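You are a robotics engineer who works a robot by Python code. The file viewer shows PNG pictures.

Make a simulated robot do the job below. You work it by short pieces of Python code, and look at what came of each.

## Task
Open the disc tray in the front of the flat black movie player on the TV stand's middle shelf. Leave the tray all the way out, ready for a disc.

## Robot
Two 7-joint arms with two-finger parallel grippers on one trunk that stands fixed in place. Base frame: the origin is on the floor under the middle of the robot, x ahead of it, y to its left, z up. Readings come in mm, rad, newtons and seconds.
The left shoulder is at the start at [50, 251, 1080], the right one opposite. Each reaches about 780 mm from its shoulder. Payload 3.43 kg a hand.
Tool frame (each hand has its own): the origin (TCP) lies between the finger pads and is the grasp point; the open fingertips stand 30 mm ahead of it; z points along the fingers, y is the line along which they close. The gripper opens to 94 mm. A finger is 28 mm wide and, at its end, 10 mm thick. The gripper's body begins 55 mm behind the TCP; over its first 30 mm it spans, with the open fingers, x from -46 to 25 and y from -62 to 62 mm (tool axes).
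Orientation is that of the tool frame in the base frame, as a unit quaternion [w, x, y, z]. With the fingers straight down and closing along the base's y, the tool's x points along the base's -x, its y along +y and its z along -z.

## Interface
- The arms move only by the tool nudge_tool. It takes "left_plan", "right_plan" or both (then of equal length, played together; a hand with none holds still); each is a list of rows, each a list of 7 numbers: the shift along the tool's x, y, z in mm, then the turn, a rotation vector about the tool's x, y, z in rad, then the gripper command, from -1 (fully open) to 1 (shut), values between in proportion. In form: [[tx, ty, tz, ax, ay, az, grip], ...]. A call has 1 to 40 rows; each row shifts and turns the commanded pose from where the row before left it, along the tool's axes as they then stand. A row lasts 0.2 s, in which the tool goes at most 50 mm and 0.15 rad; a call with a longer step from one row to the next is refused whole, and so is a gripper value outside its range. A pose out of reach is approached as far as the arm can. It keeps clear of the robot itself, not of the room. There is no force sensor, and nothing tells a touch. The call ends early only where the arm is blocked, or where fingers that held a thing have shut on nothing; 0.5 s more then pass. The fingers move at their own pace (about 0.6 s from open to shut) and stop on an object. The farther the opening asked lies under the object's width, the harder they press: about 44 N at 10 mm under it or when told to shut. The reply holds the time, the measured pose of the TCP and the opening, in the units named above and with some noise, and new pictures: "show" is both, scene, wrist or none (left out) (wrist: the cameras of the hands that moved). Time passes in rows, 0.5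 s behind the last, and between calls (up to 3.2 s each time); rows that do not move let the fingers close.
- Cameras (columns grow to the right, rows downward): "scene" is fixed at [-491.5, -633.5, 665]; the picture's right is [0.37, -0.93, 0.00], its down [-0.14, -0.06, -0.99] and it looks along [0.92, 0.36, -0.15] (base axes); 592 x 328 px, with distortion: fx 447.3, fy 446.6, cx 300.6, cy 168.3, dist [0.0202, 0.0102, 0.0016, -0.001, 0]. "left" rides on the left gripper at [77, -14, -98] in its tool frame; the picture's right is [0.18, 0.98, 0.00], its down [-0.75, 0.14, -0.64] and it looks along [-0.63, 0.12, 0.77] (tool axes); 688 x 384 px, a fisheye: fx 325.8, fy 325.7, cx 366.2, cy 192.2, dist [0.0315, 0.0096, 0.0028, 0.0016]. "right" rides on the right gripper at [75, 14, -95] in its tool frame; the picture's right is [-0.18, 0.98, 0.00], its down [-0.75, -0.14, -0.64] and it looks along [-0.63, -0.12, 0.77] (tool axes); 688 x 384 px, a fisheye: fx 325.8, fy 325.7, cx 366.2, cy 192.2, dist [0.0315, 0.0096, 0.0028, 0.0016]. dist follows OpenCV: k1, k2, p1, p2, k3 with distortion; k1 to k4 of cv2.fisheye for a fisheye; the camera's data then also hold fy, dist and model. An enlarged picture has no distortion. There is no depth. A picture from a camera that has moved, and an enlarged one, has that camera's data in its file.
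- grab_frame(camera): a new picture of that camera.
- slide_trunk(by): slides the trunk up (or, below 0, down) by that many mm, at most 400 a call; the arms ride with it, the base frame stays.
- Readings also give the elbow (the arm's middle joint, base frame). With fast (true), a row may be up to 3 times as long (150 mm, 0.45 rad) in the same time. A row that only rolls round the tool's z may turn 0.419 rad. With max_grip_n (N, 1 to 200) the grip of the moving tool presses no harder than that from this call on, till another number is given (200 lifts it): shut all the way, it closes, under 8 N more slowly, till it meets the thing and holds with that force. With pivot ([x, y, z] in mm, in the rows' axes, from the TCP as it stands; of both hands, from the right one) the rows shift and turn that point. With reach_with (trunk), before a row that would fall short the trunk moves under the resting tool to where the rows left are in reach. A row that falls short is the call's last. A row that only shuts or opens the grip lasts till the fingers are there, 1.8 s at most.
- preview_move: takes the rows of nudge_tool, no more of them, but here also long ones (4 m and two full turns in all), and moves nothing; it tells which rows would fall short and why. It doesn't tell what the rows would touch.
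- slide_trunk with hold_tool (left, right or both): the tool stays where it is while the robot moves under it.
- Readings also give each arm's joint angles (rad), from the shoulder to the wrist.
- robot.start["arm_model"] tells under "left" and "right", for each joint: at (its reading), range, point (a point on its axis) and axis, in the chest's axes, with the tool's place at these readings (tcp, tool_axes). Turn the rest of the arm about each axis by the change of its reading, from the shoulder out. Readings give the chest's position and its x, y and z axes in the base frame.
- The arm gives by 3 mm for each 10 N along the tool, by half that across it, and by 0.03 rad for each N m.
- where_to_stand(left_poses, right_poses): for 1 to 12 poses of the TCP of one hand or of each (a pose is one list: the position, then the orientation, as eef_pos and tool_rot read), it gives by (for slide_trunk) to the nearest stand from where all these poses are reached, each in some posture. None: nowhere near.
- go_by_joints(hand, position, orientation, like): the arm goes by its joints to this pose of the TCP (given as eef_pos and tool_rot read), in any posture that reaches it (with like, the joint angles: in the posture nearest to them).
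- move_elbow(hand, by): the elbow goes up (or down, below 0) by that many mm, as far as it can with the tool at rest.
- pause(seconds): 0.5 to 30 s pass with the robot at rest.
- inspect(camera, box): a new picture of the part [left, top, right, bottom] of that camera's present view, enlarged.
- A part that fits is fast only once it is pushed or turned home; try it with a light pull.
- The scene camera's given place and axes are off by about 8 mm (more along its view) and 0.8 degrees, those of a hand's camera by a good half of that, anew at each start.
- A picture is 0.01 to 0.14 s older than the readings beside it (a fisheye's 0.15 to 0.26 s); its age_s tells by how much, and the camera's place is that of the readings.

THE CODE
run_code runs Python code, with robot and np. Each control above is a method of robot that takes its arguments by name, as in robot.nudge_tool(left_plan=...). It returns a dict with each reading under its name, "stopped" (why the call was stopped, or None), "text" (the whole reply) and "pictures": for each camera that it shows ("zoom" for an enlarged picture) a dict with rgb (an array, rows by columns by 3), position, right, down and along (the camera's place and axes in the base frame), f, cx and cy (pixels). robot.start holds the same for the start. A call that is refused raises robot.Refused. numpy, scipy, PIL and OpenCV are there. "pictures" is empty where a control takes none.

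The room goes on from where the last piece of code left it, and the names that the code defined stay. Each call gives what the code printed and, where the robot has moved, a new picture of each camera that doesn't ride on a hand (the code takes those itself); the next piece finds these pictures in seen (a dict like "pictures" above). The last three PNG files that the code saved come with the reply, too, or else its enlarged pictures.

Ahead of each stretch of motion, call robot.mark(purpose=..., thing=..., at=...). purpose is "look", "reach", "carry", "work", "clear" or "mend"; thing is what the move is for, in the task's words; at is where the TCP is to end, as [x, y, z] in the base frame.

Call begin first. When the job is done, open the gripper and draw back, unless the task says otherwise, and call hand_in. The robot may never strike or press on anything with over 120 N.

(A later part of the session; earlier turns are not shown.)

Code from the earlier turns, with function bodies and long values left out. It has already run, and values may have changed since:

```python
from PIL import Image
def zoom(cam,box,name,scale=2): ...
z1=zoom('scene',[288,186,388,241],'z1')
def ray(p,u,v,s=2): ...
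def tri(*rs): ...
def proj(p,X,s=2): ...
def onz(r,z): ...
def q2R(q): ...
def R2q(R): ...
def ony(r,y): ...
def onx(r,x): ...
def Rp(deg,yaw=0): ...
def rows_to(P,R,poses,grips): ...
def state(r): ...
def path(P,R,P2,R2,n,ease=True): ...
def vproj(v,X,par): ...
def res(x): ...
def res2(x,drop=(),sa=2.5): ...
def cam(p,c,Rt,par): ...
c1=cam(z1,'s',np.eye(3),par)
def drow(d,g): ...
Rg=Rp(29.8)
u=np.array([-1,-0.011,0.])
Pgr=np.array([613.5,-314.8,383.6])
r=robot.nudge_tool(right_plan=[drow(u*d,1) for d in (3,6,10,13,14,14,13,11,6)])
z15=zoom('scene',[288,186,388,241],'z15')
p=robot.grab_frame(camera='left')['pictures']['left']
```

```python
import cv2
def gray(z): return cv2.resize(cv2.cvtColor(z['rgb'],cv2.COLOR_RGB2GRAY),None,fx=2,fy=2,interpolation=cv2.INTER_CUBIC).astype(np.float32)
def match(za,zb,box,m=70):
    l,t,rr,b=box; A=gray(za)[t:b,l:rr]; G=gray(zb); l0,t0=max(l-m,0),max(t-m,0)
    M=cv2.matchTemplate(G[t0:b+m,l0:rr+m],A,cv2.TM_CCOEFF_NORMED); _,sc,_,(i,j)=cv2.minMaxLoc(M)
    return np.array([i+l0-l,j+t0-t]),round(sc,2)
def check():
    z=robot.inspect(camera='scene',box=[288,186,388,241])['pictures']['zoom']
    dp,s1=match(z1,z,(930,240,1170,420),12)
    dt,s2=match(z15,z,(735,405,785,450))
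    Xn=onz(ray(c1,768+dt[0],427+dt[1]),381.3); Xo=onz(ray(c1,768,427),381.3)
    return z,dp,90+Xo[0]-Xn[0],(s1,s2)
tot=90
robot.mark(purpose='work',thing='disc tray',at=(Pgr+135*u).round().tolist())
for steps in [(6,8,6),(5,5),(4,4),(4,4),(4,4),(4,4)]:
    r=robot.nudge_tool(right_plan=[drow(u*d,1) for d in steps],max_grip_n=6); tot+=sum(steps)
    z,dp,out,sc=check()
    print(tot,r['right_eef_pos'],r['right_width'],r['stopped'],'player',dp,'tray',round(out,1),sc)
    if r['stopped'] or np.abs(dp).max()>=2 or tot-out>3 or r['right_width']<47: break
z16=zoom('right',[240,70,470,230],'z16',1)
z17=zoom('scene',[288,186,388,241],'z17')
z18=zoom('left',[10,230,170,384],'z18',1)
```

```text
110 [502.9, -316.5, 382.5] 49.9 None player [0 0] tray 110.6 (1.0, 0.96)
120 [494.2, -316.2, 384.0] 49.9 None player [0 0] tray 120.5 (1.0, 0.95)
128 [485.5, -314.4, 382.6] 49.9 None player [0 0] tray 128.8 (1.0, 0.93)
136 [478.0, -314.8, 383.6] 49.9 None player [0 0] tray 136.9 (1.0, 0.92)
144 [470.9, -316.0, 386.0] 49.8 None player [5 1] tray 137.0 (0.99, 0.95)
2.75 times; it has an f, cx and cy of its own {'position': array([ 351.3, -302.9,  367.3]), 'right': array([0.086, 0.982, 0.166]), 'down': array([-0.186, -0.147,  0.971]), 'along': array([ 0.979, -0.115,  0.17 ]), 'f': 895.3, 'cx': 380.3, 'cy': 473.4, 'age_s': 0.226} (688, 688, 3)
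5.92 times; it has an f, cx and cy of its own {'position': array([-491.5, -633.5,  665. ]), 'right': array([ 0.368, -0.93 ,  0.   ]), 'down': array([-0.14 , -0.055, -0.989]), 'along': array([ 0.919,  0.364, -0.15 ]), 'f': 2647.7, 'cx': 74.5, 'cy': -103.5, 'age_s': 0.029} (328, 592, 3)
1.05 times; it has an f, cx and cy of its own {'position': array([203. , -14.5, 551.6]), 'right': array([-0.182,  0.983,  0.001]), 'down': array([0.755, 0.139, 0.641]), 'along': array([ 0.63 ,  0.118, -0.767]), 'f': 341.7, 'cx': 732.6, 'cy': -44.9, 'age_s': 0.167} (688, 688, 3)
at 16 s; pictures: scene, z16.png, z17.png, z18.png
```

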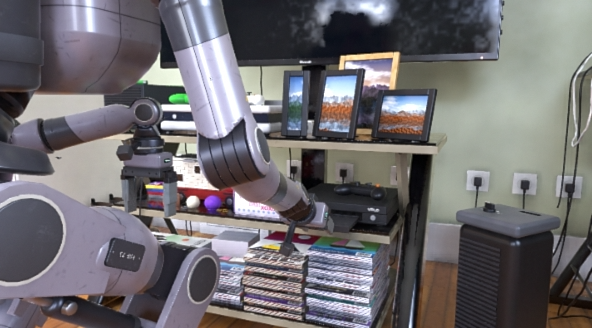

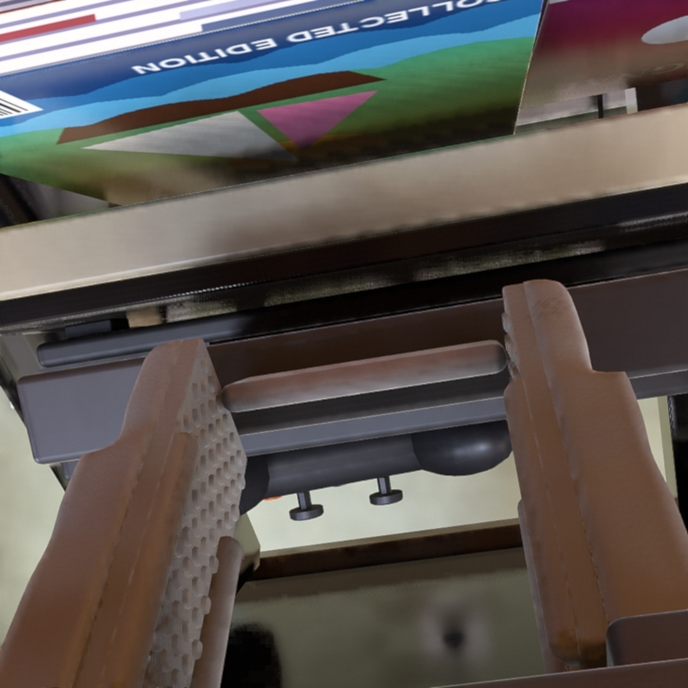

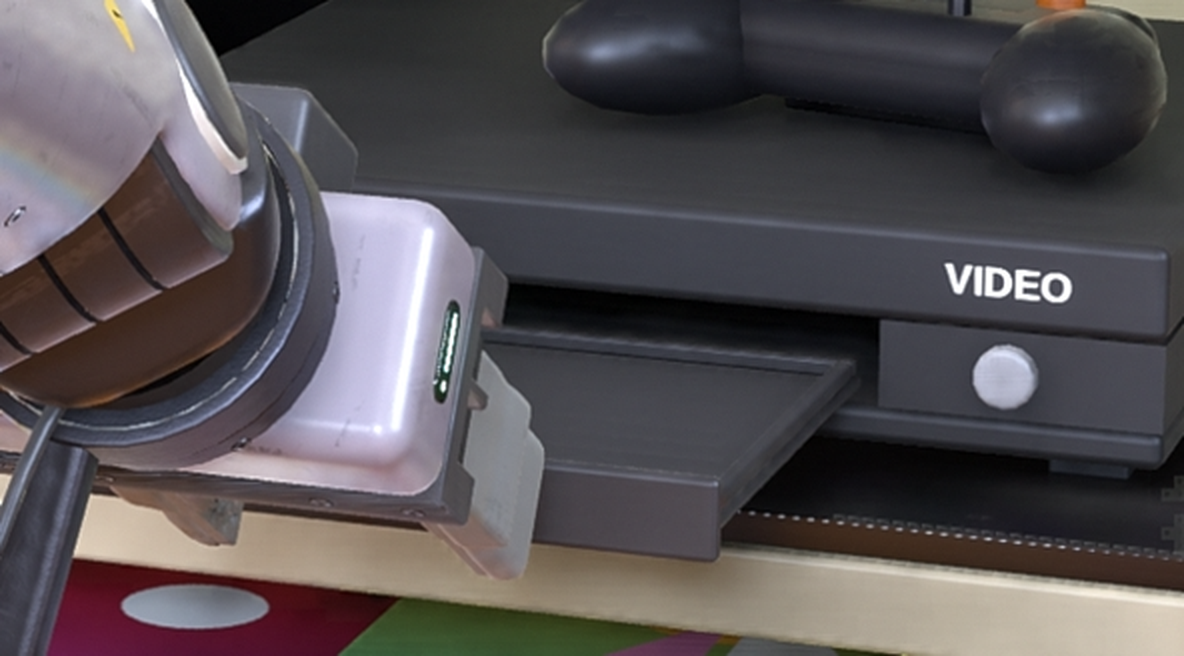

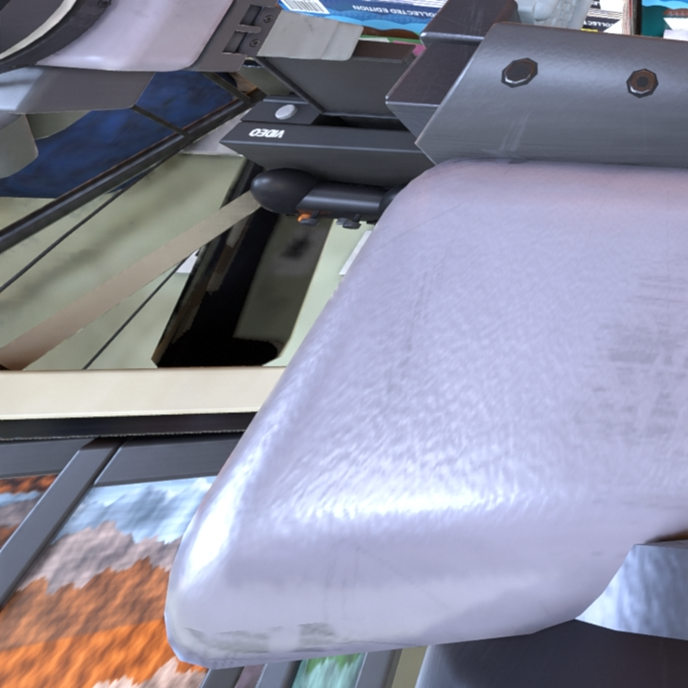

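```python
print('front corner',onz(ray(c1,718,477),381.3),'closed',onz(ray(c1,866,325),381.3),'at90',onz(ray(c1,768,427),381.3))
for zz in (376,378,380): print('rear corner',onz(ray(c1,855,362),zz),'inner',onz(ray(c1,826,368),zz))
print('housing slot edge',onx(ray(c1,880,322),652).round(1))
w=lambda a,b: np.hypot(*(np.subtract(a,b)))
print('tab px',w((220,409),(508,365)),w((224,399),(506,355)), 'tray corner to tab', w((11,386),(508,365)),w((18,378),(506,355)))
```

```text
front corner [ 510.7 -384.4  381.3] closed [ 648.1 -381.8  381.3] at90 [ 552.6 -383.9  381.3]
rear corner [ 634.5 -382.7  376. ] inner [ 626.6 -378.   376. ]
rear corner [ 626.7 -384.5  378. ] inner [ 618.9 -379.9  378. ]
rear corner [ 618.9 -386.4  380. ] inner [ 611.2 -381.8  380. ]
housing slot edge [ 652.  -384.1  381.3]
tab px 291.3417237540823 285.41198292993937 tray corner to tab 497.44346412431634 488.5417075337581
at 16 s; pictures: none, as the robot has not moved
```

```python
robot.mark(purpose='clear',thing='disc tray',at=[411,-316,434])
plan=[drow([0,0,0],-1)]+[drow(d,-1) for d in ([-8,0,0],[-16,0,6],[-18,0,16],[-12,0,18],[-6,0,10])]
pv=robot.preview_move(right_plan=plan)['text']; print(pv)
if 'every row' in pv:
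    r=robot.nudge_tool(right_plan=plan); print(r['time'],r['right_eef_pos'],r['right_width'],r['stopped'])
z,dp,out,sc=check(); print(dp,out,sc)
z19=zoom('scene',[288,186,388,241],'z19')
p=robot.grab_frame(camera='right')['pictures']['right'];Image.fromarray(p['rgb']).resize((1376,768),Image.LANCZOS).save('right3.png')
```

```text
every row is in reach
18.2 [407.7, -316.2, 432.3] 93.9 None
[5 1] 137.0 (0.99, 0.96)
5.92 times; it has an f, cx and cy of its own {'position': array([-491.5, -633.5,  665. ]), 'right': array([ 0.368, -0.93 ,  0.   ]), 'down': array([-0.14 , -0.055, -0.989]), 'along': array([ 0.919,  0.364, -0.15 ]), 'f': 2647.7, 'cx': 74.5, 'cy': -103.5, 'age_s': 0.054} (328, 592, 3)
at 18 s; pictures: scene, z19.png, right3.png
```

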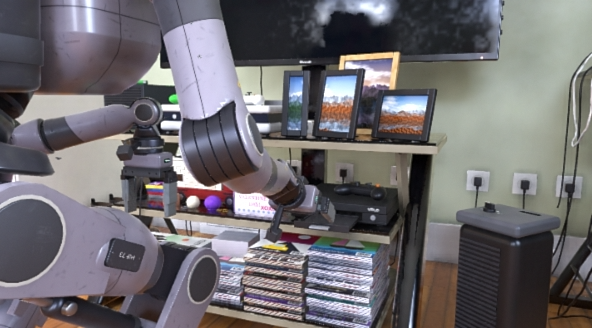

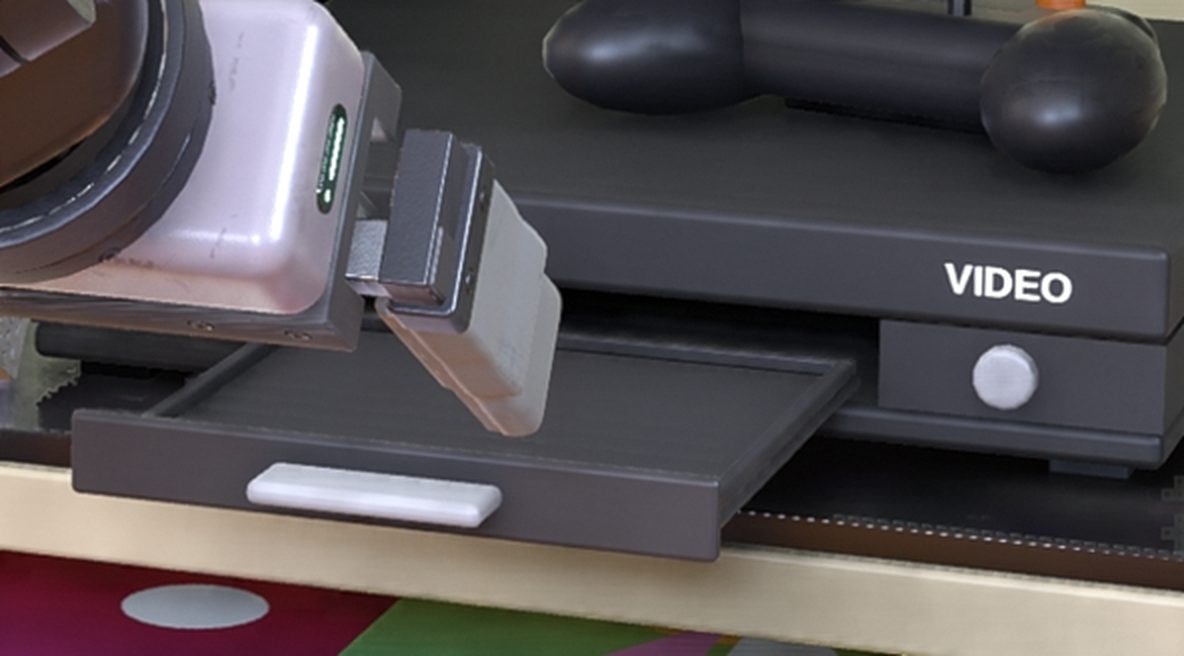

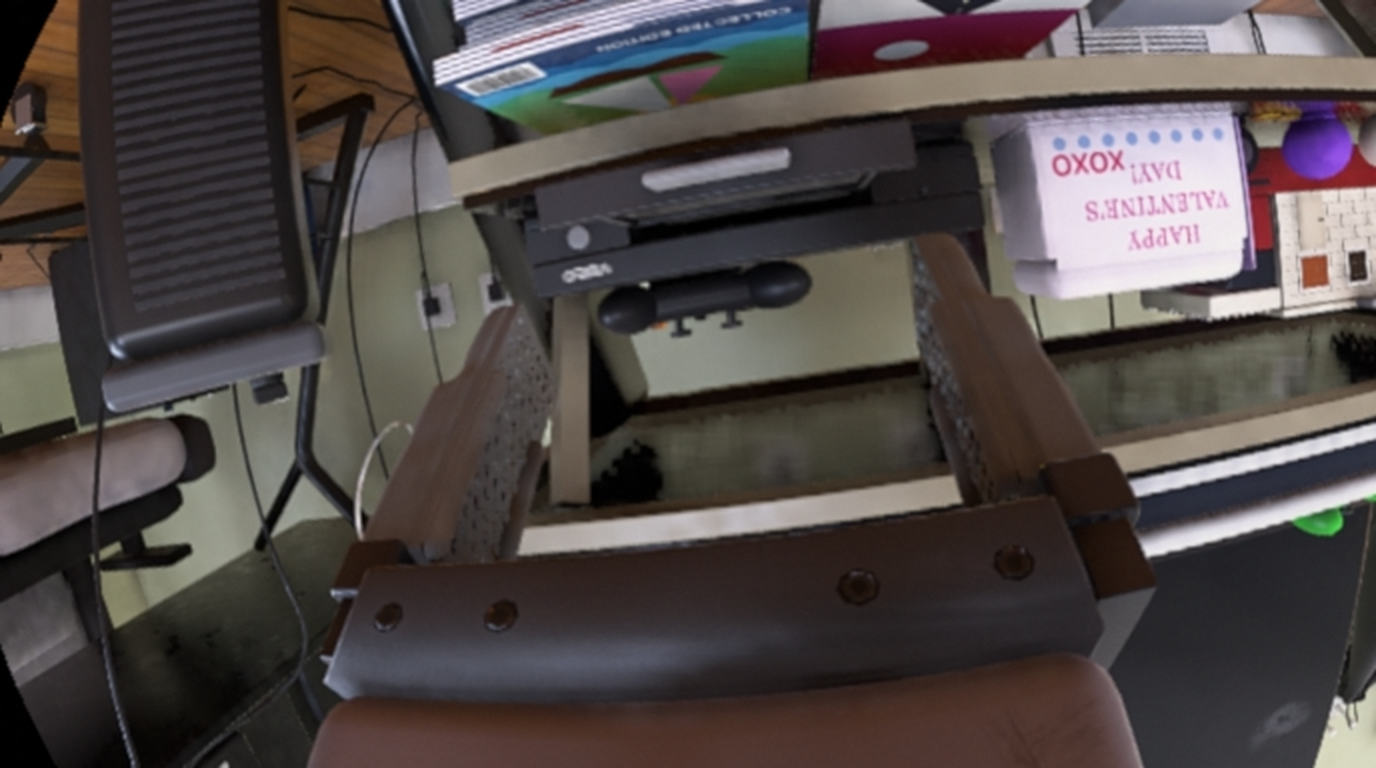

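Request:
hand_in()

```text
Handed in.
```

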